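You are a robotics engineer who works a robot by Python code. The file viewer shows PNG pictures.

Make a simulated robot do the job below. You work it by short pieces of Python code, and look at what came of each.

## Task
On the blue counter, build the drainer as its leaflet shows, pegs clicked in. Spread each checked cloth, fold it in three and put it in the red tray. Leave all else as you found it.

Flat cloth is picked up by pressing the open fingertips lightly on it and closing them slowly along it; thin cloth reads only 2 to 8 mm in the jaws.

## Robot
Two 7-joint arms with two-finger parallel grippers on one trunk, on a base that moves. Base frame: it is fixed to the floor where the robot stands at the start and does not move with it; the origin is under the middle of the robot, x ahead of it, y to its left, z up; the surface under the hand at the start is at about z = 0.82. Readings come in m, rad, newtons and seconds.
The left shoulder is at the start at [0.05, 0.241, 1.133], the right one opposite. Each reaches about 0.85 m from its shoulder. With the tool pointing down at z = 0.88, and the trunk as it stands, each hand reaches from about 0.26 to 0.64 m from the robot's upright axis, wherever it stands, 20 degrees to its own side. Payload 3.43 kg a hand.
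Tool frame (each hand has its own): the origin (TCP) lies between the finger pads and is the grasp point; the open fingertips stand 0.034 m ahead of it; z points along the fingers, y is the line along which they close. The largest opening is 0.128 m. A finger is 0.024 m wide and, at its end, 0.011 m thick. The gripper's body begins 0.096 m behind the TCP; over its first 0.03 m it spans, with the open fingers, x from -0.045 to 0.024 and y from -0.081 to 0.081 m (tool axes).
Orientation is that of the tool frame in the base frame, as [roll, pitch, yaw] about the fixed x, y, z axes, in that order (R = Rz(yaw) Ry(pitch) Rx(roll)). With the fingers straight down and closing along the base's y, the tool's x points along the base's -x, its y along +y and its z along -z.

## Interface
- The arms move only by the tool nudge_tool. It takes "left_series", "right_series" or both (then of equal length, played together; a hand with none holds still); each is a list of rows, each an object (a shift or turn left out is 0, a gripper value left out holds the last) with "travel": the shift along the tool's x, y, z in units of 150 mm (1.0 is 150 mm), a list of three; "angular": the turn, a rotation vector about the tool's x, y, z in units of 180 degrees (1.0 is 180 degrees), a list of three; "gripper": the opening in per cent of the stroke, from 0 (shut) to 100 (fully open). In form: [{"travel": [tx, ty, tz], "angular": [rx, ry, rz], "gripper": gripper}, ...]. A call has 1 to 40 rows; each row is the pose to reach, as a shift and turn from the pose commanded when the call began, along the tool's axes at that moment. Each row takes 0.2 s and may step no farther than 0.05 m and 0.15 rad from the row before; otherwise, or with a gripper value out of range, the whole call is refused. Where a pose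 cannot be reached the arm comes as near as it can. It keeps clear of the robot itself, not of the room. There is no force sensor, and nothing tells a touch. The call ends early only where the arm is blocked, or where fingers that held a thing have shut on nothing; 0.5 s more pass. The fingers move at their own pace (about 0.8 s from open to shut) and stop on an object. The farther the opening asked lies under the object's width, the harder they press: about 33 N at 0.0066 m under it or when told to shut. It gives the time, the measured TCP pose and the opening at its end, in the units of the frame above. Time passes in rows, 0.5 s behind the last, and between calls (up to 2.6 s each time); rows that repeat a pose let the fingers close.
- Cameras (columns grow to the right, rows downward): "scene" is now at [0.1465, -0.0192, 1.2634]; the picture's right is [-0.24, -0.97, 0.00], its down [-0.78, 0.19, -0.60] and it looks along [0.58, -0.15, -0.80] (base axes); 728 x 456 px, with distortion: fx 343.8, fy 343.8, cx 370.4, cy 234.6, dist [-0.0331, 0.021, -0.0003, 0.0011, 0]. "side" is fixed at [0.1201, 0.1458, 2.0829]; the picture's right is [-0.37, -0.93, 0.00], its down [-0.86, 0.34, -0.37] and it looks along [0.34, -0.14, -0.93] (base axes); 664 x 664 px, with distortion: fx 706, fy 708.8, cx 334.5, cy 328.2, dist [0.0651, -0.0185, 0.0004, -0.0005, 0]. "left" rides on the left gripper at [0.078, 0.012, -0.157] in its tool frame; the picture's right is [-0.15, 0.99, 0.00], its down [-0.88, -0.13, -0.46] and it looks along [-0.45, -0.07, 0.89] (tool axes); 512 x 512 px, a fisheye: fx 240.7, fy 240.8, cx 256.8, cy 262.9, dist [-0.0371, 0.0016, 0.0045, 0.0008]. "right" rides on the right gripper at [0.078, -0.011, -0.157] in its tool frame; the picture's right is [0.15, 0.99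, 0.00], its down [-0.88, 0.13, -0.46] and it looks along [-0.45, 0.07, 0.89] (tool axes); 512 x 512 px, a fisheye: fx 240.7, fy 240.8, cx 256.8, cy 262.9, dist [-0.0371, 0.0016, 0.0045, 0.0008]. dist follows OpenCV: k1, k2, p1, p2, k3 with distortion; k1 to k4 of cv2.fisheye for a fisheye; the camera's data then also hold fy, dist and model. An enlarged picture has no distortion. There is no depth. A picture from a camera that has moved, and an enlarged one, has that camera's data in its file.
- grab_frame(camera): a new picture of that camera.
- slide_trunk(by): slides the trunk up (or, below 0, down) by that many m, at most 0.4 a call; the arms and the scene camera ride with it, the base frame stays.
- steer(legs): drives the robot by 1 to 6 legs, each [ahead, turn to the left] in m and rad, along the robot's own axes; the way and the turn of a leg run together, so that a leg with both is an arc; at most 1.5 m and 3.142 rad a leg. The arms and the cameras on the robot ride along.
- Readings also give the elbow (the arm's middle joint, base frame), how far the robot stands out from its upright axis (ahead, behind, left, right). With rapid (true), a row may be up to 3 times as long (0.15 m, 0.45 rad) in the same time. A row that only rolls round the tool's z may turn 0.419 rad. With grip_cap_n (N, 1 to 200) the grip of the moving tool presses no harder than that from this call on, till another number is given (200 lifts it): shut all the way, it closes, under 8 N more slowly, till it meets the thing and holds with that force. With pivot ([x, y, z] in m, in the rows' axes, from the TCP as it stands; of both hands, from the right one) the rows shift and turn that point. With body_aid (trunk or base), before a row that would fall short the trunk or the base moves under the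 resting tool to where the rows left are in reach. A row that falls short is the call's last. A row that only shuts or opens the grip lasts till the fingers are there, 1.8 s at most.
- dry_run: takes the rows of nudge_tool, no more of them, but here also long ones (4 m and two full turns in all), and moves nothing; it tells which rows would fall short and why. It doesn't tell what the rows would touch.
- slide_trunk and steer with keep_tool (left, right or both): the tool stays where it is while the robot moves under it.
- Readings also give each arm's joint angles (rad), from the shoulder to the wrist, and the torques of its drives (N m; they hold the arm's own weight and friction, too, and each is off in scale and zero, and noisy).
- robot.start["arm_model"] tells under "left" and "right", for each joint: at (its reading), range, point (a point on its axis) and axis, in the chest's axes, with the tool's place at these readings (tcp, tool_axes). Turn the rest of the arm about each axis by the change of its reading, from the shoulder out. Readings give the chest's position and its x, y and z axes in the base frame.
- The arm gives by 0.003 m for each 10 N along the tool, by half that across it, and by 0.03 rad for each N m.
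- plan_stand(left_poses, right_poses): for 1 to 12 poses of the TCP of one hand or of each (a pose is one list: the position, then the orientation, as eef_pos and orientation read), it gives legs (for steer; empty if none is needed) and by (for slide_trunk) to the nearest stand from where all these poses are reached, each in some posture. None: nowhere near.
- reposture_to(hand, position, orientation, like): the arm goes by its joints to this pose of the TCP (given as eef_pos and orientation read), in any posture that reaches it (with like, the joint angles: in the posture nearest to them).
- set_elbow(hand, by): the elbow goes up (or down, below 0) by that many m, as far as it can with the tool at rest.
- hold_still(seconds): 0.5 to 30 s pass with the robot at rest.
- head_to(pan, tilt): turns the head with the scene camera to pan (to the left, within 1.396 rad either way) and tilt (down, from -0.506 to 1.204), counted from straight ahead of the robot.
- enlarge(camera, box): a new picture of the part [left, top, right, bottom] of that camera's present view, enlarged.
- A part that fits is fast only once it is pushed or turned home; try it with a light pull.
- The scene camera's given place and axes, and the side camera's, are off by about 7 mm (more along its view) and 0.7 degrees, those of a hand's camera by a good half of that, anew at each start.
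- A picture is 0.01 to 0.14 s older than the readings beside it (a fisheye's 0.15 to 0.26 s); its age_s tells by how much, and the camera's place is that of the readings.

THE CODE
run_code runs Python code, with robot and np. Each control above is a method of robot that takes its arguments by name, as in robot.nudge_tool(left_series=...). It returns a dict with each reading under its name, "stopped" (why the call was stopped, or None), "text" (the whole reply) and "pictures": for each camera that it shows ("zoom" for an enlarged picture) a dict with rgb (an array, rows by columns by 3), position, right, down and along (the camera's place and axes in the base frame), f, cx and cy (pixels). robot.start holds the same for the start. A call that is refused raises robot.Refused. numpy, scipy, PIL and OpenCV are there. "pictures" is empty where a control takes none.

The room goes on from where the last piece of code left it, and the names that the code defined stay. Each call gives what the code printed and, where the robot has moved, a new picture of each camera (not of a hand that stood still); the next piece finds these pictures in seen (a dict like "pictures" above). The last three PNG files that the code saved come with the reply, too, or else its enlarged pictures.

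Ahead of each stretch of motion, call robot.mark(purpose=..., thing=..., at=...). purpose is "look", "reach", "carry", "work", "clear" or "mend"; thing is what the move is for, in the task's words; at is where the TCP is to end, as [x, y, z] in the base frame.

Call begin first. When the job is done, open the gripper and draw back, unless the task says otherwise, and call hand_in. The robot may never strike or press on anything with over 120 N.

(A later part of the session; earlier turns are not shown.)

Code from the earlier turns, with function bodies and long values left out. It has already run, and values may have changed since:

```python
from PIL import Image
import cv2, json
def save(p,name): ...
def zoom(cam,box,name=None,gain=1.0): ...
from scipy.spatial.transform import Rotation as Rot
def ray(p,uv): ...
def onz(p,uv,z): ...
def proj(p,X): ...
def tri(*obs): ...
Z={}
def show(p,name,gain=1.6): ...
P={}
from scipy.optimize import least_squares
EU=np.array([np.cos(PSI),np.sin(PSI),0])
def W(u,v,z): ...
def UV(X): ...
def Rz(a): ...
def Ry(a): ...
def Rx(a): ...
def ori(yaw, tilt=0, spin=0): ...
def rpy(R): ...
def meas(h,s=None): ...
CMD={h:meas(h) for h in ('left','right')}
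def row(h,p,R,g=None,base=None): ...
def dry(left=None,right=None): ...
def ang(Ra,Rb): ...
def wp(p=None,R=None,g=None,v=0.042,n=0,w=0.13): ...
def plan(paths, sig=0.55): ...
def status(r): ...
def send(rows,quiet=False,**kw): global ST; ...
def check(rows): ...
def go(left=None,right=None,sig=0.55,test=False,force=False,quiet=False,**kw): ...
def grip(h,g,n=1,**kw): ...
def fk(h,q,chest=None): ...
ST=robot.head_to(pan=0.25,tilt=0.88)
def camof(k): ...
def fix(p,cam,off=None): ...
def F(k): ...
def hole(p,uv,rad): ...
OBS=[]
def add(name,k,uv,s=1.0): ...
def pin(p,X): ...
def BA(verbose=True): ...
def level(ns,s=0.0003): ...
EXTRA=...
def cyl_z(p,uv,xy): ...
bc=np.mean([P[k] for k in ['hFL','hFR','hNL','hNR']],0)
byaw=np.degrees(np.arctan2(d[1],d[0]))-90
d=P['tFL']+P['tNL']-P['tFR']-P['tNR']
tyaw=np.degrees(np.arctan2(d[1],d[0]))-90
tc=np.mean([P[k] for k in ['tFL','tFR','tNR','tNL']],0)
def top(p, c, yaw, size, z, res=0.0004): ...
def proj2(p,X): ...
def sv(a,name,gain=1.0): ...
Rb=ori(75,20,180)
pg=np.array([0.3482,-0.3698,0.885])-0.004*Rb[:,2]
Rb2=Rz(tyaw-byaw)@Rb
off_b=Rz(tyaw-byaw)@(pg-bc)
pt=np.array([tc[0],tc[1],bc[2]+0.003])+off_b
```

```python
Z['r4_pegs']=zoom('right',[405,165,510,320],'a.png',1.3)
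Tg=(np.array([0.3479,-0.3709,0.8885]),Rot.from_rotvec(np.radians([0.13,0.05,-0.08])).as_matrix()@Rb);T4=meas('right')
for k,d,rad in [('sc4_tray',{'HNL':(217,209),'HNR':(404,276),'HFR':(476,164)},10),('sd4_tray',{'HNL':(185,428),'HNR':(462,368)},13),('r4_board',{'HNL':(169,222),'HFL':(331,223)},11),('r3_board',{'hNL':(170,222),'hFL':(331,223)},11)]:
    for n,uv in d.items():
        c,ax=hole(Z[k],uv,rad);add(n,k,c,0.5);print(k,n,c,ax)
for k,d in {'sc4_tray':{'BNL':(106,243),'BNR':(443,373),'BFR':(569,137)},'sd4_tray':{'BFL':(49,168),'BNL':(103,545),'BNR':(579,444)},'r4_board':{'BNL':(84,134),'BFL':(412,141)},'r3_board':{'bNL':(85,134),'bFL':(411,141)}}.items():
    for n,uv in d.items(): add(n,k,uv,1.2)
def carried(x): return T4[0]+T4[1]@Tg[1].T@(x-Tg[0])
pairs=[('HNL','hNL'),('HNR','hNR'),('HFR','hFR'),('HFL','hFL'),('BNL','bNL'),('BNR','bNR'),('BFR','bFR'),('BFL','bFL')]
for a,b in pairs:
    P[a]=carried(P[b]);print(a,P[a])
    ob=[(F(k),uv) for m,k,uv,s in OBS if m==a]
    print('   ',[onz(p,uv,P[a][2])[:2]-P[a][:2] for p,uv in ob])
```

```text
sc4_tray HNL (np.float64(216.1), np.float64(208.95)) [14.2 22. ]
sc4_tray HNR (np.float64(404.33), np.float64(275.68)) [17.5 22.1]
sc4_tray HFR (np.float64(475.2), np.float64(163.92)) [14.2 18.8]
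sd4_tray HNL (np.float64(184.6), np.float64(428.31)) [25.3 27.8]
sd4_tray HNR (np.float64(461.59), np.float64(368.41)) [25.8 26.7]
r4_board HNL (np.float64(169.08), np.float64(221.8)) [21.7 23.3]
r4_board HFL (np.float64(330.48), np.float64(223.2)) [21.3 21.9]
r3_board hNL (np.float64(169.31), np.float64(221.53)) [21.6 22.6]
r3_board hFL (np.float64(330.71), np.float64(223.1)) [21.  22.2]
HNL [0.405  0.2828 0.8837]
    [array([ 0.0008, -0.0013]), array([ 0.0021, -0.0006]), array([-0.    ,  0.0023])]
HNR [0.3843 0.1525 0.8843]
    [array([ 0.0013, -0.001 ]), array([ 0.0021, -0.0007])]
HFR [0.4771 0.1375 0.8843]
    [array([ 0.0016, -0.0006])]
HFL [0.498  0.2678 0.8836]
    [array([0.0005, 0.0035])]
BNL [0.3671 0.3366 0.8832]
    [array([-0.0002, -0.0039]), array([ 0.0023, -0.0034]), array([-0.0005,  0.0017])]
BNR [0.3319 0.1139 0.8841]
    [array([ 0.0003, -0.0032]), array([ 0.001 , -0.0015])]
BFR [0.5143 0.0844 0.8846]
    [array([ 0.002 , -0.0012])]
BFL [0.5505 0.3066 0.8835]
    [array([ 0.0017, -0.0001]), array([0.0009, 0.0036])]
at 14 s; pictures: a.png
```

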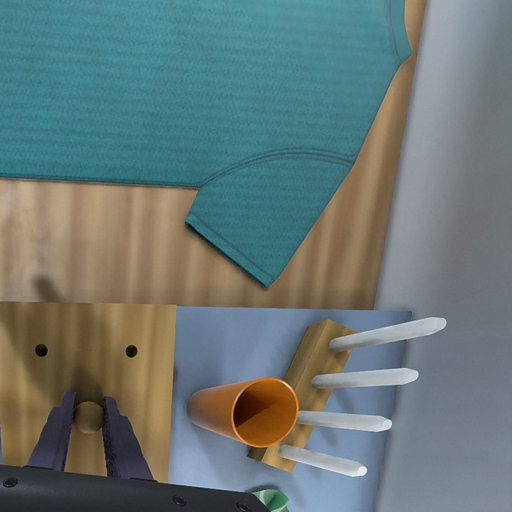

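```python
EXTRA.append(lambda X,off: np.concatenate([(X[a]-carried(X[b]))/0.0008 for a,b in pairs]))
for n,uv in {'p1':(444,323),'p2':(417,374),'p3':(390,424),'p4':(365,471)}.items(): add(n,'r4_pegs',uv,1.5)
BA()
print(ST['chest position'],ST['robot x, y, heading'])
tc=np.mean([P[k] for k in ['tFL','tFR','tNR','tNL']],0);Bc=np.mean([P[k] for k in ['HFL','HFR','HNR','HNL']],0)
d=P['HFL']+P['HNL']-P['HFR']-P['HNR'];Byaw=np.degrees(np.arctan2(d[1],d[0]))-90
d=P['tFL']+P['tNL']-P['tFR']-P['tNR'];tyaw=np.degrees(np.arctan2(d[1],d[0]))-90;print(tc,Bc,Byaw,tyaw)
```

```text
scene [7.3 4.  7.4] [0.54 0.15 0.52] +- [0.6 0.8 0.5] [0.07 0.06 0.02]
side [ 5.8  1.4 -0.5] [ 0.01 -0.28 -0.22] +- [2.7 3.1 1. ] [0.14 0.12 0.03]
left [-3.2 -0.1  3.4] [0.27 0.13 0.04] +- [2.3 2.  2.5] [0.26 0.24 0.23]
right [2.7 5.2 6.3] [ 0.93 -0.54 -0.4 ] +- [0.7 0.9 0.8] [0.17 0.1  0.1 ]
rms 0.8870698472181288
  big ('hFL', 'r2_board', (np.float64(350.07), np.float64(145.97)), 0.4) [-0.4181 -4.3895]
  big ('hNR', 'r2_board', (np.float64(156.04), np.float64(407.79)), 0.4) [2.7582 0.3369]
  big ('hFR', 'r2_board', (np.float64(338.43), np.float64(409.98)), 0.4) [ 5.0037 -2.0807]
  big ('bFL', 'r2_board', (448, 49), 1.2) [-1.4686 -3.4427]
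  big ('tNL', 'l_tray', (420, 155), 2.0) [-1.5577  2.4319]
BFL [0.5511 0.3076 0.8819] [0.6 0.6 1.1]
BFR [0.5156 0.0843 0.883 ] [0.9 0.7 1.1]
BNL [0.3673 0.3351 0.8815] [0.5 0.6 1. ]
BNR [0.3322 0.1124 0.8819] [0.5 0.5 1.1]
HFL [0.4983 0.2686 0.882 ] [0.6 0.6 1.1]
HFR [0.4783 0.1378 0.8829] [0.7 0.5 1. ]
HNL [0.4055 0.2829 0.8822] [0.4 0.5 0.9]
HNR [0.3853 0.1523 0.8828] [0.4 0.4 1. ]
bFL [ 0.4548 -0.2695  0.8441] [0.5 0.5 0.8]
bFR [ 0.4264 -0.4931  0.8441] [0.6 0.7 0.8]
bNL [ 0.2705 -0.2463  0.8441] [0.4 0.4 0.8]
bNR [ 0.2426 -0.4705  0.844 ] [0.5 0.6 0.8]
hFL [ 0.4036 -0.3103  0.8442] [0.3 0.4 0.8]
hFR [ 0.3872 -0.4413  0.8441] [0.4 0.4 0.8]
hNL [ 0.3102 -0.2987  0.8443] [0.3 0.3 0.7]
hNR [ 0.2938 -0.4297  0.8443] [0.3 0.4 0.8]
leafL [0.6907 0.2738 1.2237] [1.7 1.1 1.1]
leafR [ 0.6423 -0.1448  1.2235] [2.1 1.1 1.2]
p1 [0.7799 0.2448 0.9172] [1.1 0.6 0.9]
p2 [0.7553 0.2008 0.9172] [1.1 0.5 0.9]
p3 [0.7308 0.157  0.9171] [1.  0.5 0.9]
p4 [0.706  0.1127 0.9172] [1.  0.5 0.9]
rkFR [0.7154 0.0789 0.8409] [1.1 0.5 1.2]
rkNL [0.7696 0.2786 0.8409] [1.3 0.7 1.2]
rkNR [0.6718 0.103  0.841 ] [1.1 0.5 1.2]
rkNRb [0.672  0.1036 0.8184] [1.2 0.5 1.4]
tFL [0.5544 0.3127 0.8409] [1.2 1.  1.4]
tFR [0.5173 0.0792 0.841 ] [1.2 0.8 1.4]
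tNL [0.3613 0.3426 0.8408] [0.8 1.  1.4]
tNR [0.3248 0.1091 0.8409] [0.8 0.7 1.4]
[0.0003, 0.0001, 1.133] [0.0014, 0.0023, 0.002]
[0.4395 0.2109 0.8409] [0.4418 0.2104 0.8825] -8.739702613471394 -8.95805936453796
at 14 s; pictures: none, as the robot has not moved
```

```python
p0=CMD['right'][0]+np.array([-0.002,0.0005,0]);Rb3=Rz(-0.2)@Rb2
robot.mark(purpose='carry',thing='drainer board',at=(p0-[0,0,0.036]).tolist())
go(right=[wp(p0-[0,0,0.010],Rb3,v=0.015),wp(p0-[0,0,0.036],v=0.008)])
print(ST['right_joint torques'])
Z['r5_board']=zoom('right',[130,110,385,330],'a.png',1.6)
Z['sc5_tray']=zoom('scene',[165,175,405,345],'b.png',1.8)
Z['sd5_tray']=zoom('side',[145,360,330,530],'c.png',1.8)
```

```text
t 15.5 stopped=None
 left p=[0.3478 0.4787 0.9857] dp(mm)=[-0.2  0.1  0.2] dR(deg)=[0. 0. 0.] w=0.1281 q=[ 0.133  1.988 -0.169  1.885  1.958 -1.426  0.222]
 right p=[0.4377 0.2101 0.8955] dp(mm)=[-0.6  0.6  4.7] dR(deg)=[0.05 0.19 0.2 ] w=0.0272 q=[ 1.768 -0.234 -1.873  1.22  -1.304  0.972  0.126]
[11.85, 1.8, 3.94, -1.31, -0.26, -0.03, -0.1]
at 16 s; pictures: scene, right, side, a.png, b.png, c.png
```

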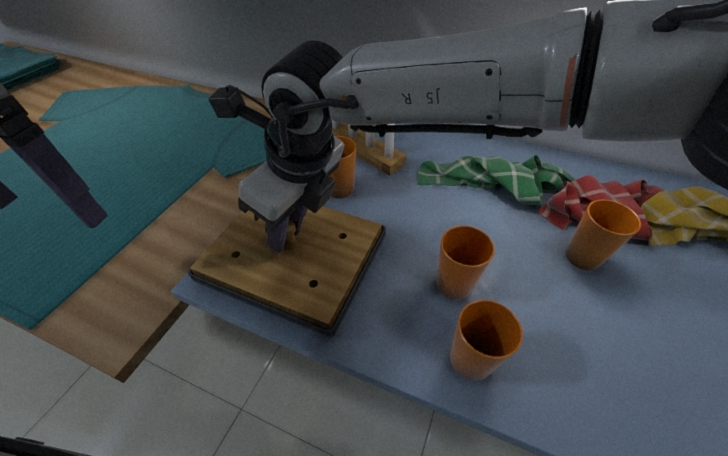

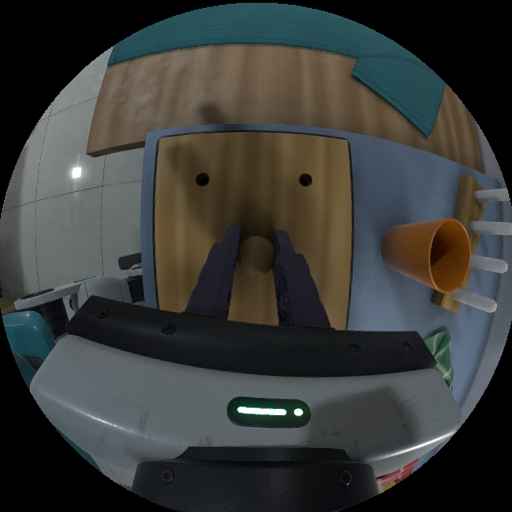

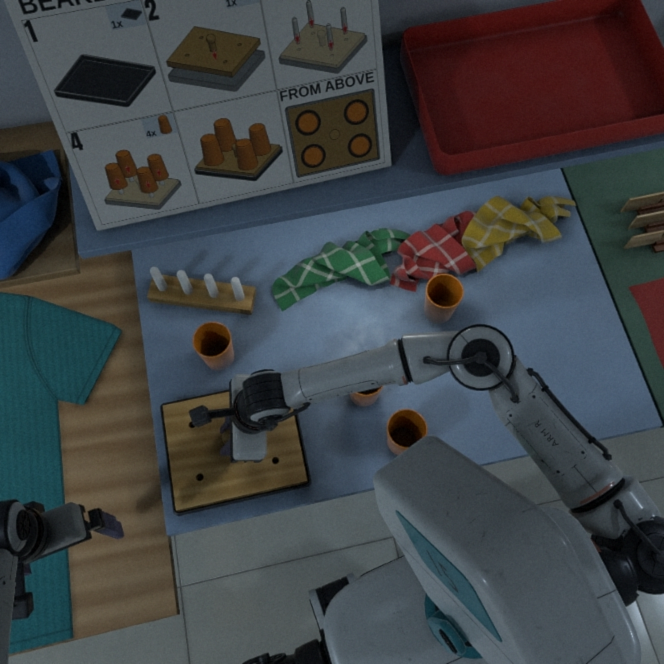

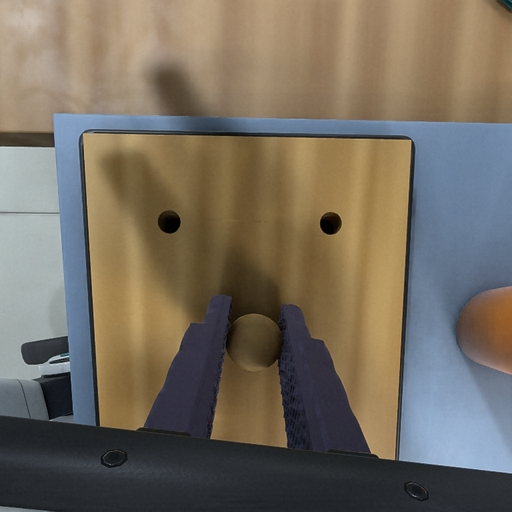

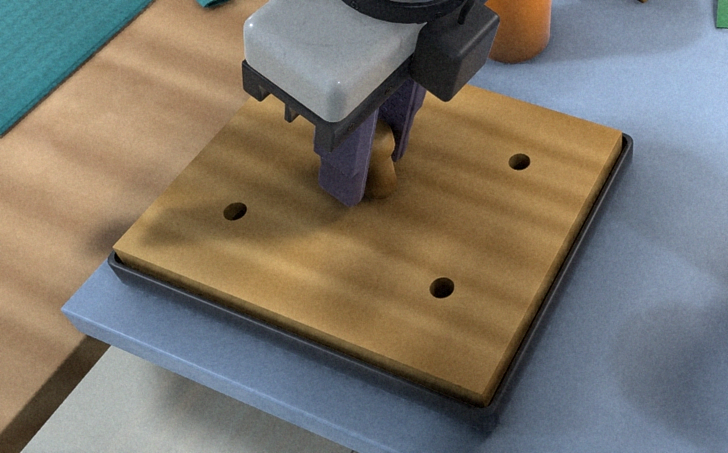

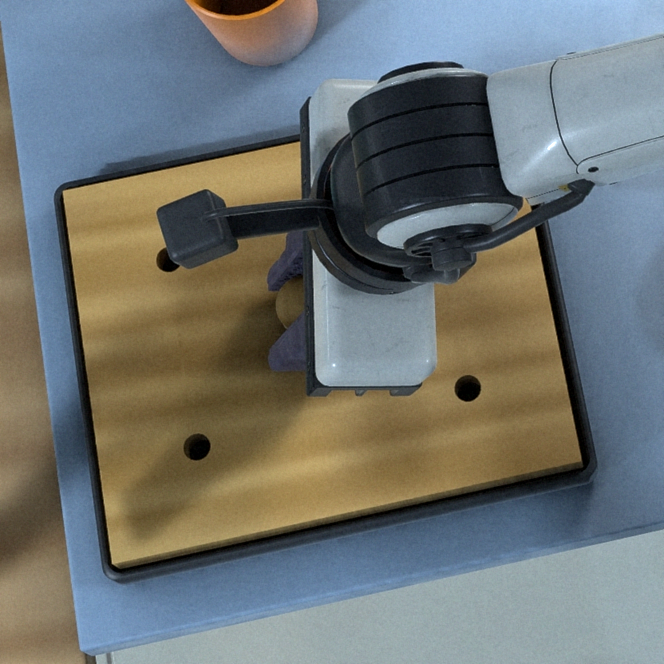

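```python
ZT=0.820
def hand_pts(h,w):
    L=[]
    for s in(-1,1):
        for z in np.linspace(-0.096,0.034,12):
            th=0.011 if z>0 else 0.02
            for x in(-0.012,0.012):
                for y in (w/2,w/2+th): L.append([x,s*y,z,0])
    for x in(-0.045,-0.01,0.024):
        for y in np.linspace(-0.095,0.095,9):
            for z in(-0.096,-0.125,-0.155): L.append([x,y,z,0])
    L.append([0.087,0.012 if h=='left' else -0.012,-0.172,0.034]);L.append([0.055,0,-0.19,0.02])
    L+=[[0,0,-0.18,0.05],[0,0,-0.236,0.056]]
    return np.array(L)
def box_d(Q,lo,hi):
    d=np.maximum(np.array(lo)-Q,Q-np.array(hi));return np.linalg.norm(np.maximum(d,0),axis=1)+np.minimum(d.max(1),0)
def cyl_d(X,c,r,z0,z1):
    d=np.stack([np.linalg.norm(X[:,:2]-np.array(c)[:2],axis=1)-r,np.maximum(z0-X[:,2],X[:,2]-z1)],1);return np.linalg.norm(np.maximum(d,0),axis=1)+np.minimum(d.max(1),0)
CYL={}
BOX={'counter':([0,-0.45,0.79],[0.56,0.45,ZT]),'shelf':([0.332,-0.47,1.20],[0.6,0.447,1.223]),'wall':([0.56,-2,0],[1,2,2]),'leaflet':([0.355,-0.01,1.22],[0.56,0.42,1.55]),'tableL':([-0.1,0.45,0.75],[0.56,1.5,0.82]),'tableR':([0,-1.5,0.75],[0.56,-0.45,0.82])}
def clear(rows,skip=(),lim=0.03):
    out={};Xs={}
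    for h in('left','right'):
        rs=rows.get(h) or [(*CMD[h],None)]*len(list(rows.values())[0]);w=ST[h+'_gripper_width'];Xs[h]=[]
        for i,(p,R,g) in enumerate(rs):
            if g is not None and g>0: w=0.128*g/100
            L=hand_pts(h,w);X=p+L[:,:3]@R.T;rad=L[:,3];Xs[h].append((X,rad))
            if h not in rows: continue
            Q=UV(X)
            for n,(lo,hi) in BOX.items():
                if n not in skip: out.setdefault((h,n),[]).append((box_d(Q,lo,hi)-rad).min())
            for n,c in CYL.items():
                if n not in skip: out.setdefault((h,n),[]).append((cyl_d(X,*c)-rad).min())
    out[('both','hands')]=[(np.linalg.norm(a[0][:,None]-b[0][None],axis=2)-a[1][:,None]-b[1][None]).min() for a,b in zip(Xs['left'],Xs['right'])]
    print('clearance:',{k[0][0]+':'+k[1]:(round(float(min(v)),3),int(np.argmin(v))) for k,v in out.items() if min(v)<lim})
# beaker rims by fitting circles
def rim_fit(obs,c0):
    # obs: list of (picture, outline points)
    def res(x):
        o=[]
        for p,pts in obs:
            for uv in pts: o.append(np.linalg.norm(onz(p,uv,x[2])[:2]-x[:2])-x[3])
        return np.array(o)
    s=least_squares(res,[*c0,0.033]);return s.x,np.abs(s.fun).max()
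rims={'c1':[('sd_pegs',[(363,351),(271,440),(360,522),(456,428)]),('sc3_pegs',[(181,243),(262,193),(331,234),(250,283)]),('r4_pegs',[(232,412),(268,377),(299,410),(263,447)])],
'c2':[('sd_cups',[(146,372),(207,311),(270,372),(209,431)]),('sc3_cups',[(137,118),(190,81),(259,135),(208,175)]),('sc_cups',[(204,207),(255,167),(305,203),(254,242)])],
'c3':[('sd_cups',[(276,530),(336,472),(403,536),(342,596)]),('sc3_cups',[(177,298),(236,248),(323,328),(263,382)]),('sc_cups',[(281,331),(337,282),(397,334),(340,380)])],
'c4':[('sd_cups',[(399,97),(456,43),(518,98),(459,152)]),('sc3_cups',[(471,42),(510,21),(592,78),(555,102)])]}
for n,v in rims.items():
    x,e=rim_fit([(F(k),pts) for k,pts in v],P[n]);P[n]=x[:3];print(n,x,e,UV(x[:3]))
    CYL[n]=(x[:2],0.033,ZT,x[2])
print('base r',[np.linalg.norm(onz(F('sc3_pegs'),uv,ZT+0.002)[:2]-P['c1'][:2]) for uv in [(216,400),(270,429),(324,395)]])
for n in('p1','p2','p3','p4'): CYL[n]=(P[n][:2],0.008,0.84,0.918)
CYL['knob']=(np.array([0.439,0.211]),0.015,0.85,0.897)
print('shelf',onz(F('sd0'),(78,250),1.2235),UV(onz(F('sd0'),(78,250),1.2235)),UV(onz(F('sd0'),(663,141),1.2235)),cyl_z(F('sc2_leaf'),(46,336),onz(F('sd0'),(78,250),1.2235)[:2]))
Rp=ori(-12,35)
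pp=np.array([*P['p4'][:2],0.897])
pr=CMD['right'][0];Rc=ori(45,0,180)
Rw=[wp(pr-0.05*Rb3[:,2],v=0.03),wp(pr+[-0.03,-0.1,0.12]),wp([*P['c3'][:2],1.0],Rc,g=75),wp(),wp()]
Lw=[wp(),wp(),wp([0.42,0.40,1.02],ori(-6,15),g=28),wp([0.60,0.16,1.02],Rp),wp(pp-0.07*Rp[:,2],Rp,v=0.03)]
rows=go(left=Lw,right=Rw,test=True);clear(rows)
```

```text
c1 [0.6118 0.1869 0.9122 0.0338] 0.0009738431196713998 [0.296  0.3144 0.9122]
c2 [ 0.448  -0.0411  0.9143  0.0339] 0.0012737623315930424 [0.1701 0.0634 0.9143]
c3 [ 0.3386 -0.0716  0.9162  0.0334] 0.0015932150870539008 [0.0669 0.0161 0.9162]
c4 [ 0.5486 -0.2364  0.9132  0.034 ] 0.0005739221779445872 [ 0.3002 -0.1136  0.9132]
base r [np.float64(0.02811179355396579), np.float64(0.030247849830241078), np.float64(0.02787647644342808)]
shelf [0.6692 0.3042 1.2235] [0.3343 0.4393 1.2235] [ 0.3324 -0.3993  1.2235] (np.float64(1.2008367473847055), np.float64(0.00140221885987544))
22 rows: every row is in reach
clearance: {'l:p3': (0.029, 21), 'l:p4': (0.02, 21), 'r:knob': (-0.001, 0)}
at 16 s; pictures: scene, side
```

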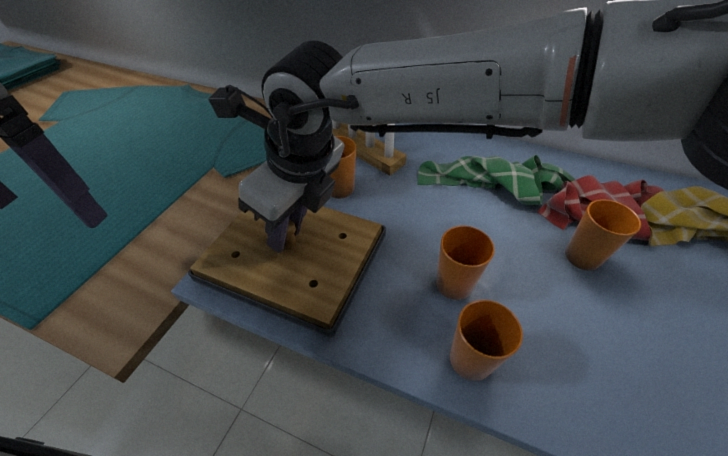

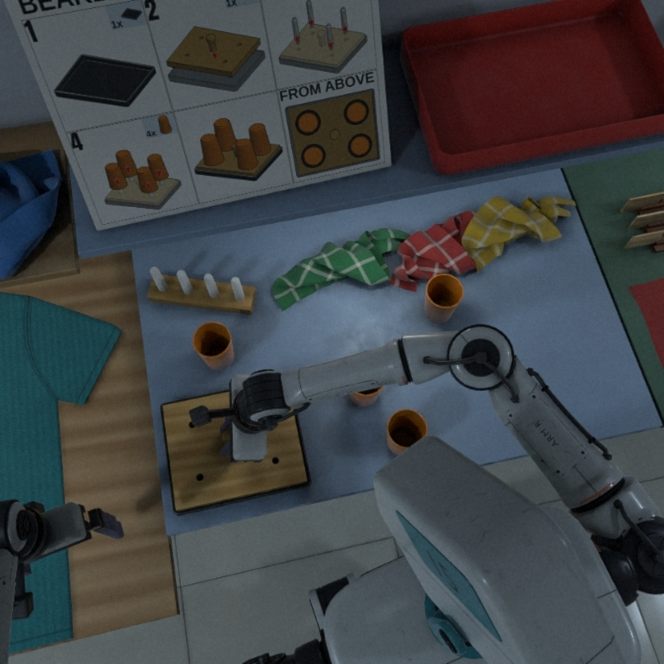

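```python
robot.mark(purpose='clear',thing='drainer board',at=[*P['c3'][:2],1.0])
go(right=[wp(pr+[0,0,0.004],g=50,n=2.5),wp(pr-0.05*Rb3[:,2],v=0.03),wp(pr+[-0.03,-0.1,0.12]),wp([*P['c3'][:2],1.0],Rc,g=75)])
Z['sc6_tray']=zoom('scene',[165,175,405,345],'a.png',1.8)
Z['sd6_tray']=zoom('side',[145,360,330,530])
Z['l6_tray']=zoom('left',[40,200,215,360],'b.png',2)
robot.mark(purpose='reach',thing='peg',at=pp.tolist())
go(left=[wp([0.45,0.36,1.02],ori(-6,18),g=28),wp([0.60,0.16,1.02],Rp),wp(pp-0.07*Rp[:,2],Rp,v=0.03)])
Z['l7_pegs']=zoom('left',[170,130,400,330],'c.png',1.6)
```

```text
t 19.2 stopped=None
 left p=[0.3481 0.4786 0.9855] dp(mm)=[0.1 0.  0. ] dR(deg)=[0. 0. 0.] w=0.1281 q=[ 0.133  1.988 -0.169  1.885  1.96  -1.426  0.222]
 right p=[ 0.338  -0.0718  0.9997] dp(mm)=[-0.6 -0.2 -0.3] dR(deg)=[ 0.06  0.23 -0.02] w=0.0961 q=[ 2.218  0.454 -1.888  2.054 -1.049  1.318  0.653]
t 24.8 stopped=None
 left p=[0.6667 0.1209 0.9544] dp(mm)=[-0.1 -0.1  0.1] dR(deg)=[0.19 0.07 0.11] w=0.0363 q=[ 1.335  0.443 -1.152  1.393  0.927 -1.349  0.651]
 right p=[ 0.3383 -0.0716  1.    ] dp(mm)=[-0.3  0.   0. ] dR(deg)=[-0.02  0.15 -0.02] w=0.0961 q=[ 2.22   0.452 -1.892  2.053 -1.049  1.314  0.651]
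at 25 s; pictures: scene, right, left, side, a.png, b.png, c.png
```

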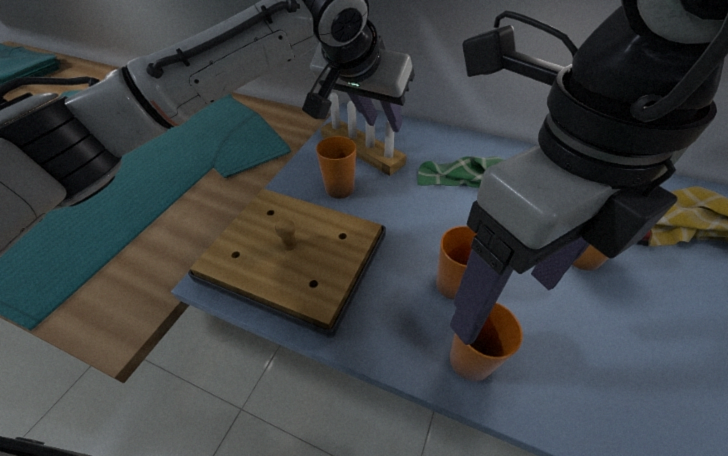

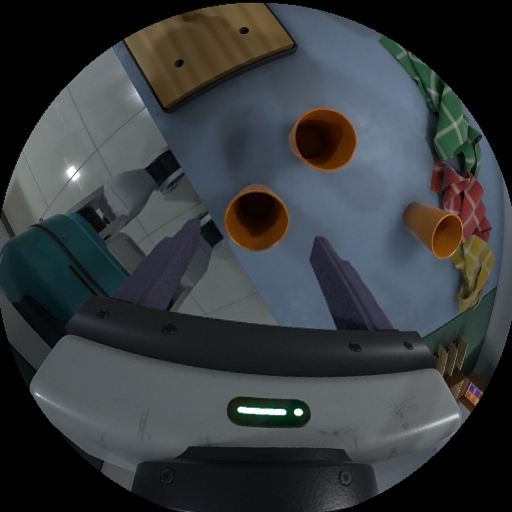

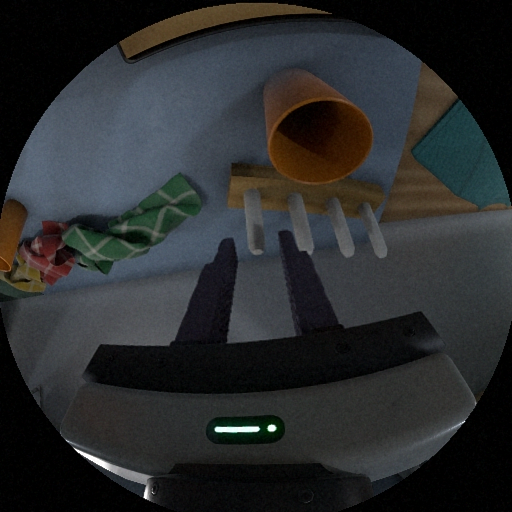

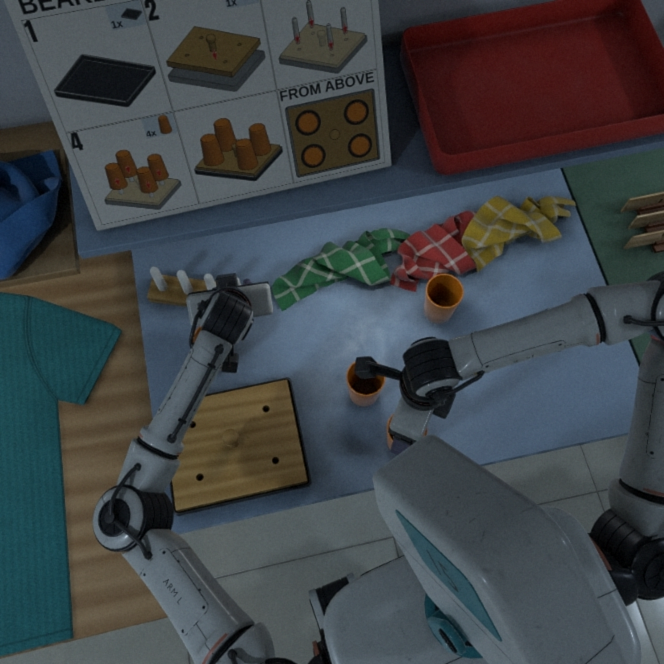

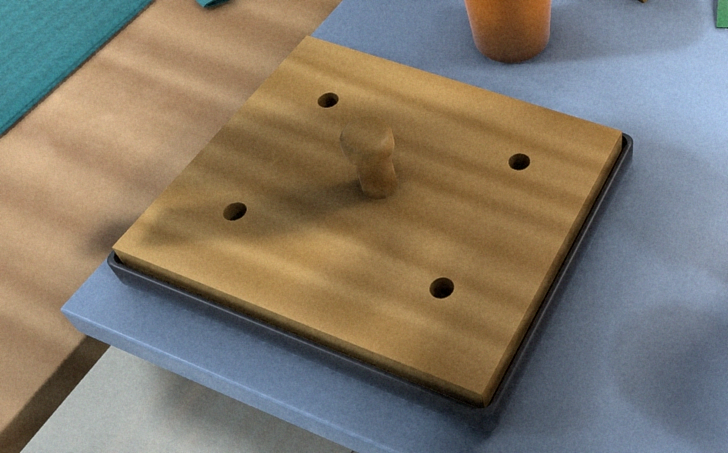

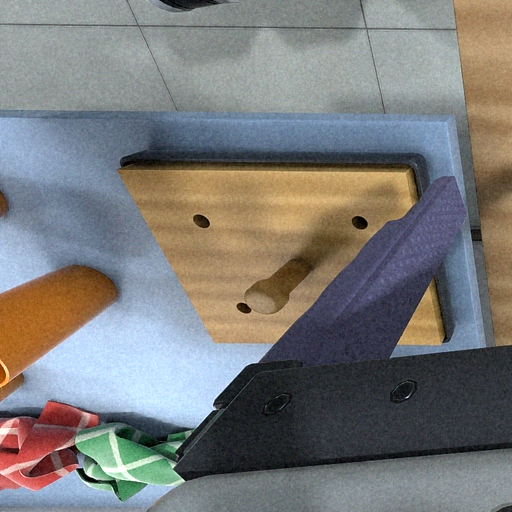

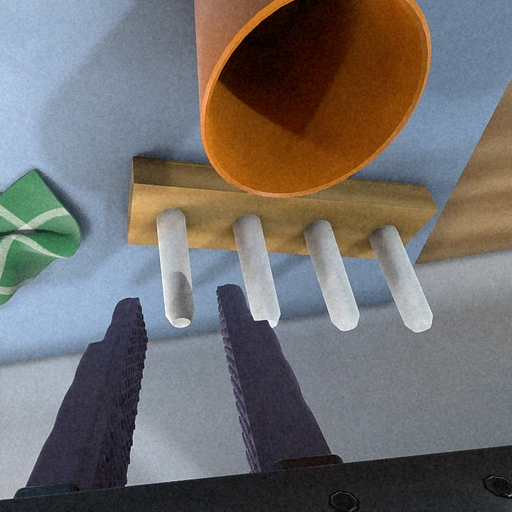

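```python
Z['r7_board']=zoom('right',[150,10,300,115],'a.png',1.6)
Z['l7_p4']=zoom('left',[215,165,305,265],'b.png',1.8)
for n,uv in {'p4':(181,322),'p2':(346,327),'p1':(421,328),'rkNR':(132,183),'rkFR':(128,243),'rkNL':(437,207),'rkNRb':(133,156)}.items(): add(n,'l7_pegs',uv,1.5)
for k,d,rad in [('sc6_tray',{'GNL':(235,211),'GNR':(442,288),'GFR':(519,161),'GFL':(328,100)},10),('l6_tray',{'GNL':(360,222),'GNR':(201,221)},8)]:
    for n,uv in d.items():
        c,ax=hole(Z[k],uv,rad);add(n,k,c,0.5);print(k,n,c,ax)
for k,d in {'sc6_tray':{'DNL':(113,247),'DNR':(486,394),'DFR':(622,130),'DFL':(308,36)},'l6_tray':{'DNR':(118,170),'DFR':(217,342),'DFL':(442,344),'DNL':(410,170)}}.items():
    for n,uv in d.items(): add(n,k,uv,1.2)
show(Z['sd6_tray'],'c.png')
```

```text
sc6_tray GNL (np.float64(234.26), np.float64(210.91)) [16.2 23.9]
sc6_tray GNR (np.float64(441.31), np.float64(287.43)) [19.8 24.4]
sc6_tray GFR (np.float64(518.83), np.float64(161.34)) [15.8 21.1]
sc6_tray GFL (np.float64(327.7), np.float64(99.6)) [13.5 20.8]
l6_tray GNL (np.float64(359.0), np.float64(222.19)) [12.  16.1]
l6_tray GNR (np.float64(200.87), np.float64(220.94)) [11.2 17.9]
at 25 s; pictures: a.png, b.png, c.png
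```

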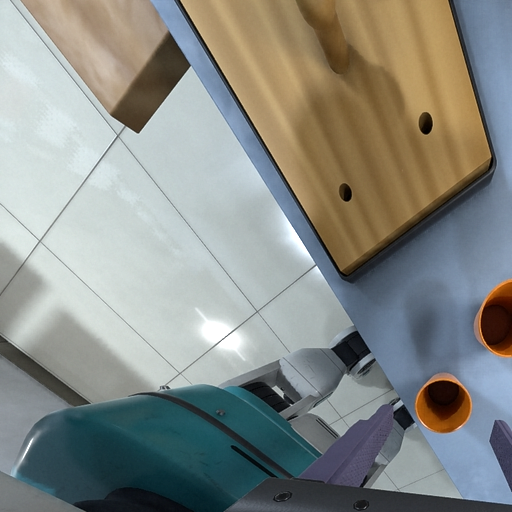

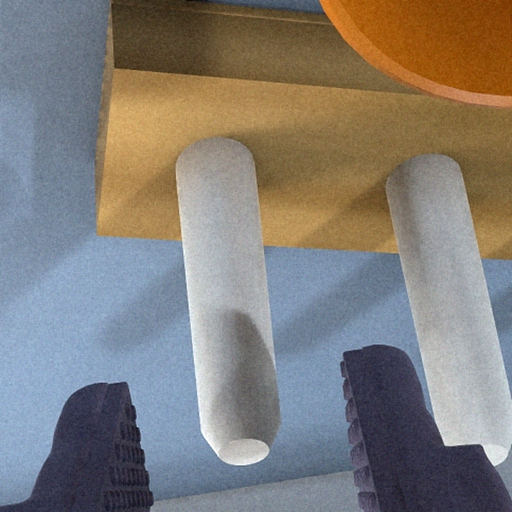

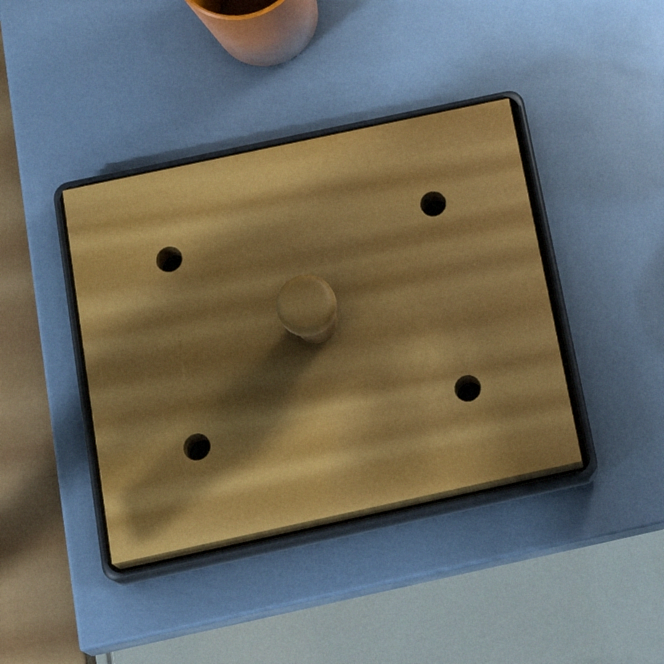

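```python
for k,d,rad in [('sd6_tray',{'GNL':(197,447),'GNR':(468,388),'GFR':(433,203),'GFL':(169,259)},13),('r7_board',{'GNR':(345,192),'GFR':(426,123)},8)]:
    for n,uv in d.items():
        c,ax=hole(Z[k],uv,rad);add(n,k,c,0.5);print(k,n,c,ax)
for n,uv in {'DFL':(62,190),'DFR':(510,99),'DNR':(581,462),'DNL':(111,562)}.items(): add(n,'sd6_tray',uv,1.2)
add('p4','l7_p4',(244,451),1.5)
OBS[:]=[o for o in OBS if not(o[1]=='l_tray' and o[0]=='tNL')]
EXTRA.append(level(['GFL','GFR','GNL','GNR','DFL','DFR','DNL','DNR'],0.0005))
T7=meas('left')
def tool_pt(p,uv,T,z):
    o,d=ray(p,uv);o=T[1].T@(o-T[0]);d=T[1].T@d;return o+d*(z-o[2])/d[2]
def fing(X,off):
    p=fix(Z['l7_p4'],'left',off['left']);a=tool_pt(p,(128,382),T7,0.034);b=tool_pt(p,(343,352),T7,0.034)
    return [(a[1]+b[1])/2/0.0003,(a[0]-b[0])/0.0003]
EXTRA.append(fing)
BA(['p1','p2','p3','p4','GFL','GFR','GNL','GNR','rkNR','rkNRb'])
print(tool_pt(F('l7_p4'),(128,382),T7,0.034),tool_pt(F('l7_p4'),(343,352),T7,0.034))
print(T7[1].T@(P['p4']-T7[0]))
```

```text
sd6_tray GNL (np.float64(196.44), np.float64(446.44)) [25.  27.2]
sd6_tray GNR (np.float64(467.16), np.float64(387.69)) [25.2 25.9]
sd6_tray GFR (np.float64(432.69), np.float64(203.41)) [24.1 24.9]
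sd6_tray GFL (np.float64(168.63), np.float64(258.73)) [23.8 26. ]
r7_board GNR (np.float64(344.8), np.float64(191.93)) [12.1 17.7]
r7_board GFR (np.float64(425.14), np.float64(122.61)) [13.5 21.8]
scene [7.2 4.3 7. ] [0.6  0.1  0.54] +- [0.6 0.7 0.4] [0.07 0.06 0.02]
side [ 2.2 -0.4  1.3] [-0.1  -0.14 -0.27] +- [2.3 3.1 0.9] [0.14 0.1  0.03]
left [-1.9 -4.4  1.1] [-0.06  0.08 -0.18] +- [0.8 1.1 0.9] [0.19 0.13 0.09]
right [2.6 3.2 5.8] [ 0.52 -0.55 -0.25] +- [0.7 0.7 0.7] [0.13 0.1  0.09]
rms 1.016030241561392
  big ('hFL', 'r2_board', (np.float64(350.07), np.float64(145.97)), 0.4) [-0.5875 -5.96  ]
  big ('hNR', 'r2_board', (np.float64(156.04), np.float64(407.79)), 0.4) [ 3.7506 -0.7143]
  big ('hFR', 'r2_board', (np.float64(338.43), np.float64(409.98)), 0.4) [ 5.2985 -3.7989]
  big ('bFL', 'r2_board', (448, 49), 1.2) [-1.4564 -4.608 ]
  big ('BNL', 'sd4_tray', (103, 545), 1.2) [-2.3674  1.6489]
  big ('DNR', 'sc6_tray', (486, 394), 1.2) [-2.736   0.1599]
  big ('DNL', 'l6_tray', (410, 170), 1.2) [-2.4471  2.143 ]
  big ('GNR', 'r7_board', (np.float64(344.8), np.float64(191.93)), 0.5) [2.593  1.0889]
  big ('GFR', 'r7_board', (np.float64(425.14), np.float64(122.61)), 0.5) [2.98   1.1969]
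GFL [0.4951 0.2694 0.8527] [0.6 0.4 0.9]
GFR [0.4745 0.1391 0.8531] [0.5 0.3 0.9]
GNL [0.4019 0.2835 0.8532] [0.4 0.4 0.9]
GNR [0.3816 0.1533 0.8537] [0.4 0.3 0.9]
p1 [0.7775 0.2446 0.9193] [0.9 0.5 0.8]
p2 [0.753  0.2007 0.9192] [0.9 0.4 0.8]
p3 [0.7287 0.1571 0.9191] [0.9 0.4 0.8]
p4 [0.7039 0.1128 0.9193] [0.8 0.4 0.8]
rkNR [0.6696 0.1032 0.8435] [0.9 0.4 1. ]
rkNRb [0.6697 0.1038 0.8211] [1.  0.4 1.2]
[ 0.0121 -0.0182  0.034 ] [0.0122 0.0199 0.034 ]
[-0.0112 -0.0004  0.0506]
at 25 s; pictures: none, as the robot has not moved
```

```python
def grasp_peg(n):
    pp=np.array([*P[n][:2],0.898])
    robot.mark(purpose='reach',thing='peg',at=pp.tolist())
    go(left=[wp(pp,Rp,v=0.03)],quiet=True)
    grip('left',0,grip_cap_n=200)
    return pp
def carry_path(pp,hn,Ri,zh=0.942):
    h=P[hn]
    return [wp(pp+[0,0,0.036],v=0.014),wp(pp+[0,0,0.11]-0.06*EU,v=0.035),wp([*(0.75*h[:2]+0.25*pp[:2]),1.0],Ri),wp([*h[:2],0.975],Ri,v=0.03),wp([*h[:2],zh],Ri,v=0.02)]
Ri=ori(-50,35)
pp=grasp_peg('p4')
Z['l8_peg']=zoom('left',[205,140,305,280],'a.png',1.8);T8=meas('left')
rows=go(left=carry_path(pp,'GFR',Ri),test=True);clear(rows)
```

```text
t 26.9 stopped=None
 left p=[0.7038 0.1127 0.8975] dp(mm)=[-0.1 -0.1 -0.5] dR(deg)=[0.19 0.07 0.11] w=0.0154 q=[ 1.278  0.337 -1.176  1.154  0.878 -1.194  0.564]
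 right p=[ 0.3384 -0.0716  1.    ] dp(mm)=[-0.2  0.   0. ] dR(deg)=[-0.02  0.15 -0.02] w=0.0961 q=[ 2.22   0.452 -1.892  2.053 -1.049  1.314  0.651]
16 rows: every row is in reach
clearance: {'l:p3': (0.015, 0), 'l:p4': (-0.001, 2)}
at 27 s; pictures: scene, left, side, a.png
```

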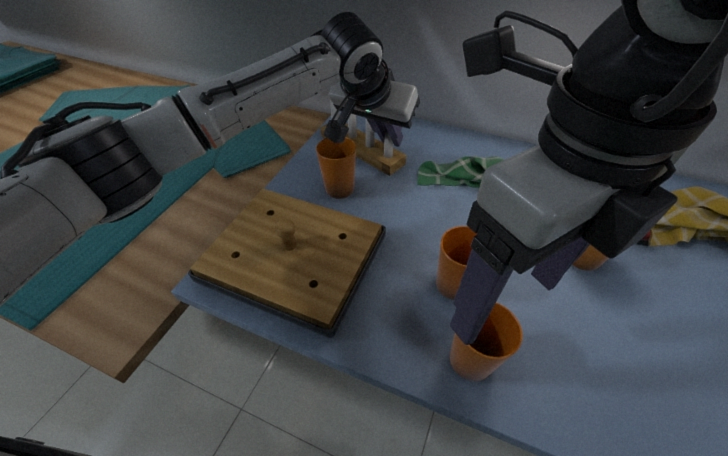

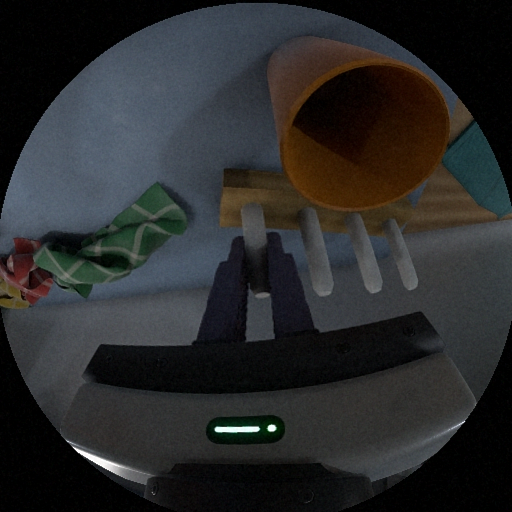

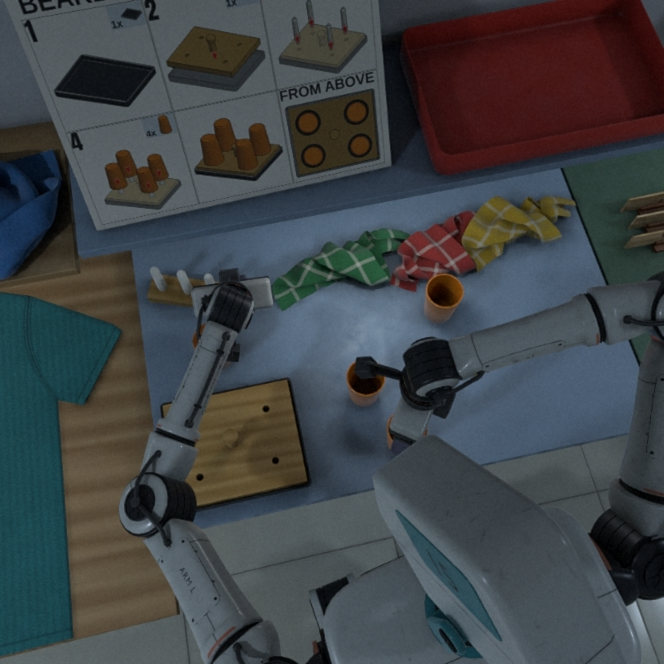

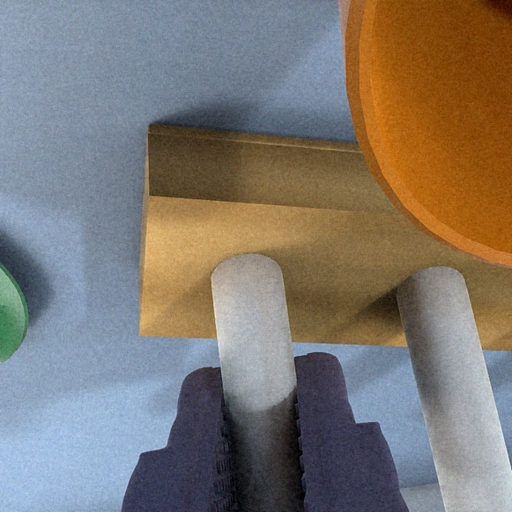

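```python
del CYL['p4']
robot.mark(purpose='carry',thing='peg',at=[*P['GFR'][:2],0.942])
go(left=carry_path(pp,'GFR',Ri))
def box_at(cam,X,half):
    p=fix(robot.grab_frame(camera=cam)['pictures'][cam],cam);u,v=proj2(p,np.array([X]))[0];H,Wd=p['rgb'].shape[:2]
    hx=half;hy=half*H/Wd
    u=np.clip(u,hx,Wd-hx);v=np.clip(v,hy,H-hy)
    return [int(round(u-hx)),int(round(v-hy)),int(round(u+hx)),int(round(v+hy))]
def look(cam,X,half,name=None,gain=1.6): return fix(zoom(cam,box_at(cam,X,half),name,gain),cam)
T9=meas('left')
a=look('left',P['GFR']+[0,0,0.02],45,'a.png',1.8);b=look('scene',P['GFR']+[0,0,0.03],61,'b.png',1.8);c=look('side',P['p3'],60,'c.png')
```

```text
t 30.4 stopped=None
 left p=[0.4741 0.1388 0.9415] dp(mm)=[-0.4 -0.3 -0.5] dR(deg)=[-0.2   0.05  0.06] w=0.0152 q=[ 1.091  0.953 -0.997  2.105  1.312 -1.25   0.183]
 right p=[ 0.3384 -0.0716  1.    ] dp(mm)=[-0.2  0.   0. ] dR(deg)=[-0.02  0.15 -0.02] w=0.0961 q=[ 2.22   0.452 -1.892  2.053 -1.047  1.316  0.649]
at 30 s; pictures: scene, left, side, a.png, b.png, c.png
```

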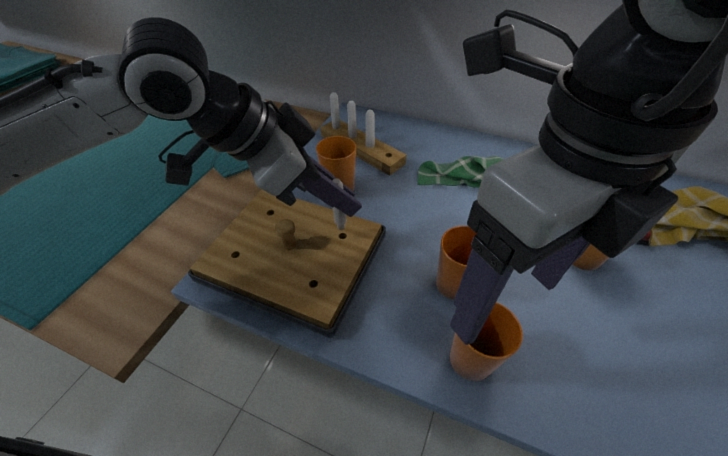

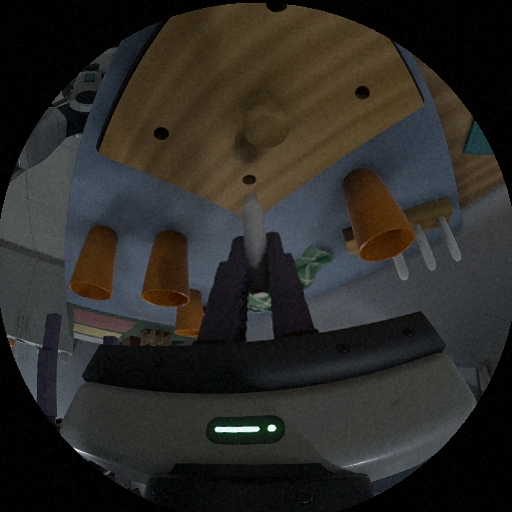

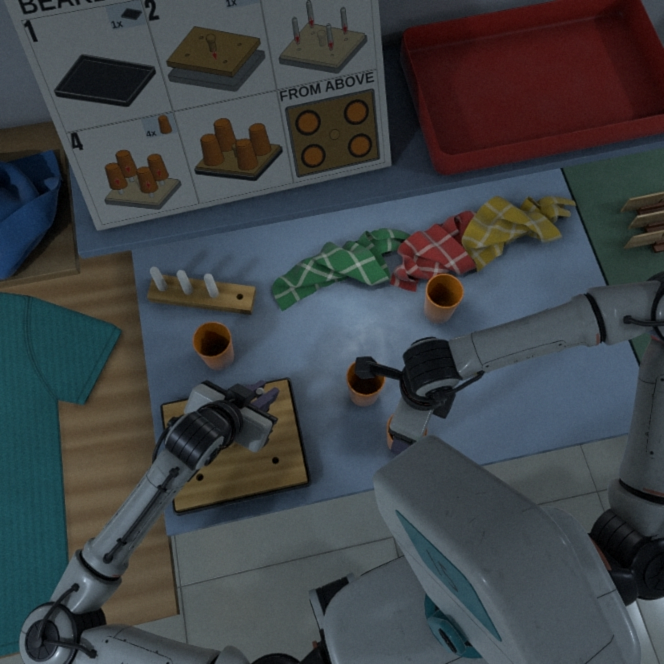

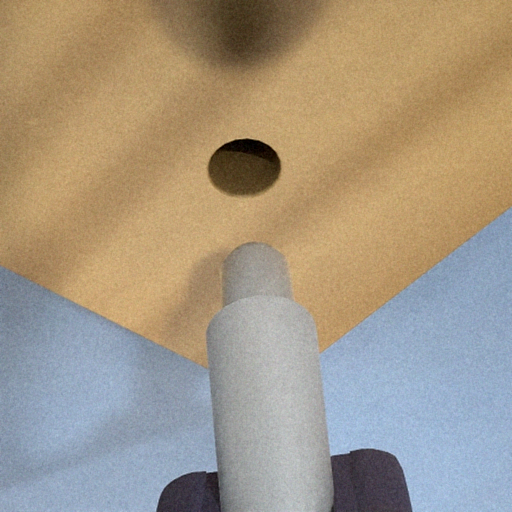

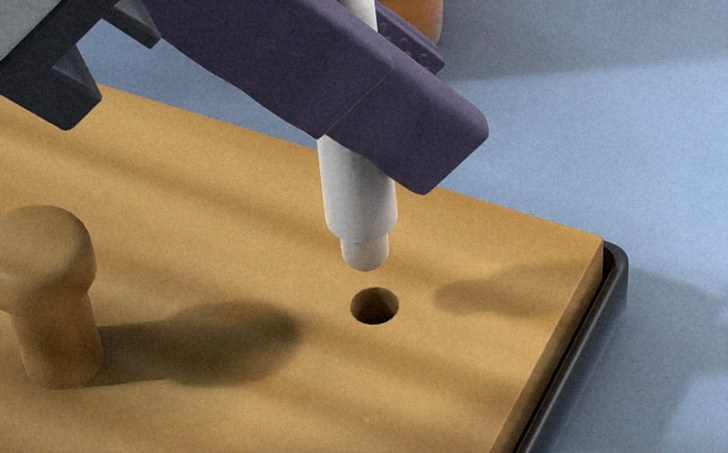

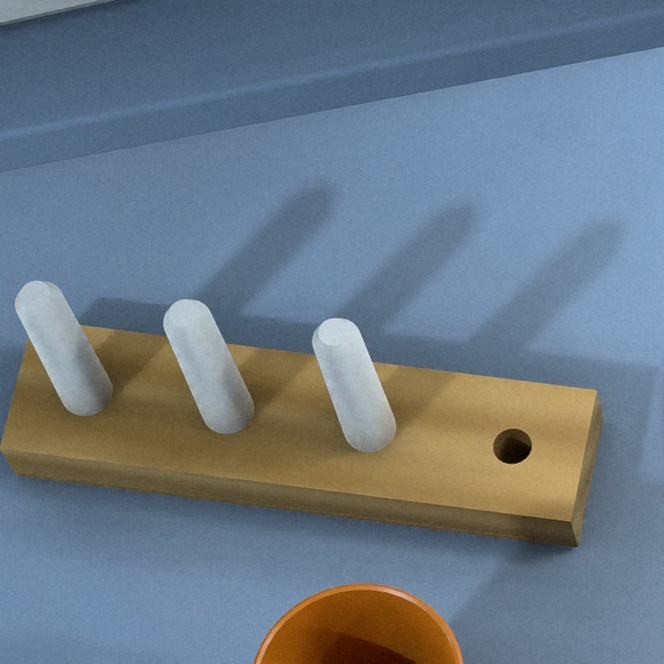

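```python
ZB=0.8532
def align(obs):
    # obs: (picture, hole pixel, radius, tenon mid pixel) ; gives the tenon's offset from the hole's axis
    hs=[(p,hole(p,h,r)[0]) for p,h,r,t in obs];H,e=tri(*hs);A=[];bb=[]
    for (p,h,r,t),(_,hc) in zip(obs,hs):
        Hp=onz(p,hc,H[2]);o,d=ray(p,t);n=np.array([-d[1],d[0]]);n/=np.linalg.norm(n);A.append(n);bb.append(n@(o-Hp)[:2])
    x=np.linalg.lstsq(np.array(A),np.array(bb),rcond=None)[0]
    print('hole',H,e,'offsets mm',np.round(np.array(bb)*1e3,2),'xy',np.round(x*1e3,2));return x,H
x,H=align([(a,(244,167),32,(255.5,280)),(b,(374,305),22,(365,250))])
align([(a,(244,167),32,(262.5,330)),(b,(374,305),22,(360.5,215))])
align([(a,(244,167),32,(275.5,480)),(b,(374,305),22,(354,160))])
print('tip',cyl_z(b,(366,271),H[:2]+x),cyl_z(a,(253,242),H[:2]+x),'shoulder',cyl_z(b,(363,240),H[:2]+x),cyl_z(a,(260,296),H[:2]+x))
print(ST['left_joint torques'])
```

```text
hole [0.4739 0.1395 0.8504] [0.0018, 0.0018] offsets mm [0.21 0.84] xy [-0.31  0.78]
hole [0.4739 0.1395 0.8504] [0.0018, 0.0018] offsets mm [0.6  1.04] xy [-0.06  1.1 ]
hole [0.4739 0.1395 0.8504] [0.0018, 0.0018] offsets mm [0.45 1.21] xy [-0.31  1.18]
tip (np.float64(0.8668584953474356), np.float64(0.0005535174740419424)) (np.float64(0.8671964831336036), np.float64(0.0007771504080886559)) shoulder (np.float64(0.8788104636337771), np.float64(0.0006241109001662185)) (np.float64(0.8794499250502498), np.float64(0.00044423679989763666))
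[10.14, 2.73, 7.15, 1.32, -0.18, 0.64, 0.02]
at 30 s; pictures: none, as the robot has not moved
```

```python
Z['l9_board']=zoom('left',[140,70,390,215])
p=F('l9_board')
for n in('GFR','GNR','GFL'):
    uv=proj2(p,P[n])[0];c_,ax=hole(p,uv,12);add(n,'l9_board',c_,0.5);print(n,uv,c_,ax)
OBS[:]=[o for o in OBS if o[1]!='r2_board']
BA(['p1','p2','p3','p4','GFL','GFR','GNL','GNR'])
p0=CMD['left'][0]+np.array([0.0003,-0.0009,0])
robot.mark(purpose='work',thing='peg',at=[p0[0],p0[1],0.9075])
go(left=[wp(p0-[0,0,0.008],v=0.01),wp([p0[0],p0[1],0.9045],v=0.007)])
print(ST['left_joint torques'])
a=look('left',P['GFR']+[0,0,0.02],45,'a.png',1.8);b=look('scene',P['GFR']+[0,0,0.03],61,'b.png',1.8)
```

```text
GFR [225.1963 381.9814] (np.float64(222.59), np.float64(376.2)) [14.3 18.5]
GNR [ 85.5801 294.6984] (np.float64(82.7), np.float64(285.76)) [21.6 31.1]
GFL [425.7535 194.5791] (np.float64(419.84), np.float64(187.71)) [24.8 36.5]
scene [7.1 5.4 7. ] [0.73 0.06 0.54] +- [0.6 0.7 0.4] [0.07 0.06 0.02]
side [3.8 3.  0.8] [ 0.05 -0.23 -0.24] +- [2.3 3.1 0.9] [0.14 0.1  0.03]
left [-0.1 -1.1  2. ] [ 0.42 -0.05 -0.03] +- [0.6 1.1 0.5] [0.19 0.11 0.1 ]
right [1.6 2.1 4.4] [ 0.17 -0.43  0.02] +- [0.7 0.6 0.8] [0.12 0.1  0.09]
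rms 0.8197030778795817
  big ('BNL', 'sd4_tray', (103, 545), 1.2) [-2.3621  1.719 ]
  big ('DNR', 'sc6_tray', (486, 394), 1.2) [-2.6881  0.2093]
  big ('DNL', 'l6_tray', (410, 170), 1.2) [-2.7636  1.5673]
  big ('p4', 'l7_p4', (244, 451), 1.5) [-0.6854 -2.7359]
  big ('GFR', 'l9_board', (np.float64(222.59), np.float64(376.2)), 0.5) [1.1631 2.6685]
  big ('GNR', 'l9_board', (np.float64(82.7), np.float64(285.76)), 0.5) [0.4187 3.9532]
  big ('GFL', 'l9_board', (np.float64(419.84), np.float64(187.71)), 0.5) [ 2.5922 -0.0541]
GFL [0.4952 0.2698 0.8522] [0.5 0.4 0.9]
GFR [0.4748 0.1396 0.852 ] [0.4 0.3 0.8]
GNL [0.4022 0.2843 0.8525] [0.4 0.4 0.8]
GNR [0.3817 0.154  0.8525] [0.3 0.3 0.8]
p1 [0.7775 0.245  0.9201] [0.9 0.5 0.8]
p2 [0.7529 0.2011 0.92  ] [0.9 0.4 0.8]
p3 [0.7285 0.1575 0.9199] [0.8 0.4 0.8]
p4 [0.7041 0.1134 0.9201] [0.8 0.4 0.8]
t 32.0 stopped=None
 left p=[0.4746 0.1382 0.9113] dp(mm)=[-0.2  0.   6.8] dR(deg)=[-0.3  -0.28  0.13] w=0.0152 q=[ 1.021  0.956 -1.025  2.098  1.243 -1.182  0.169]
 right p=[ 0.3375 -0.0717  1.0003] dp(mm)=[-1.1 -0.1  0.3] dR(deg)=[ 0.06  0.06 -0.02] w=0.0961 q=[ 2.22   0.452 -1.892  2.053 -1.047  1.314  0.651]
[4.7, 2.72, 1.79, 0.12, -0.12, -0.62, -0.06]
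at 32 s; pictures: scene, left, side, a.png, b.png
```

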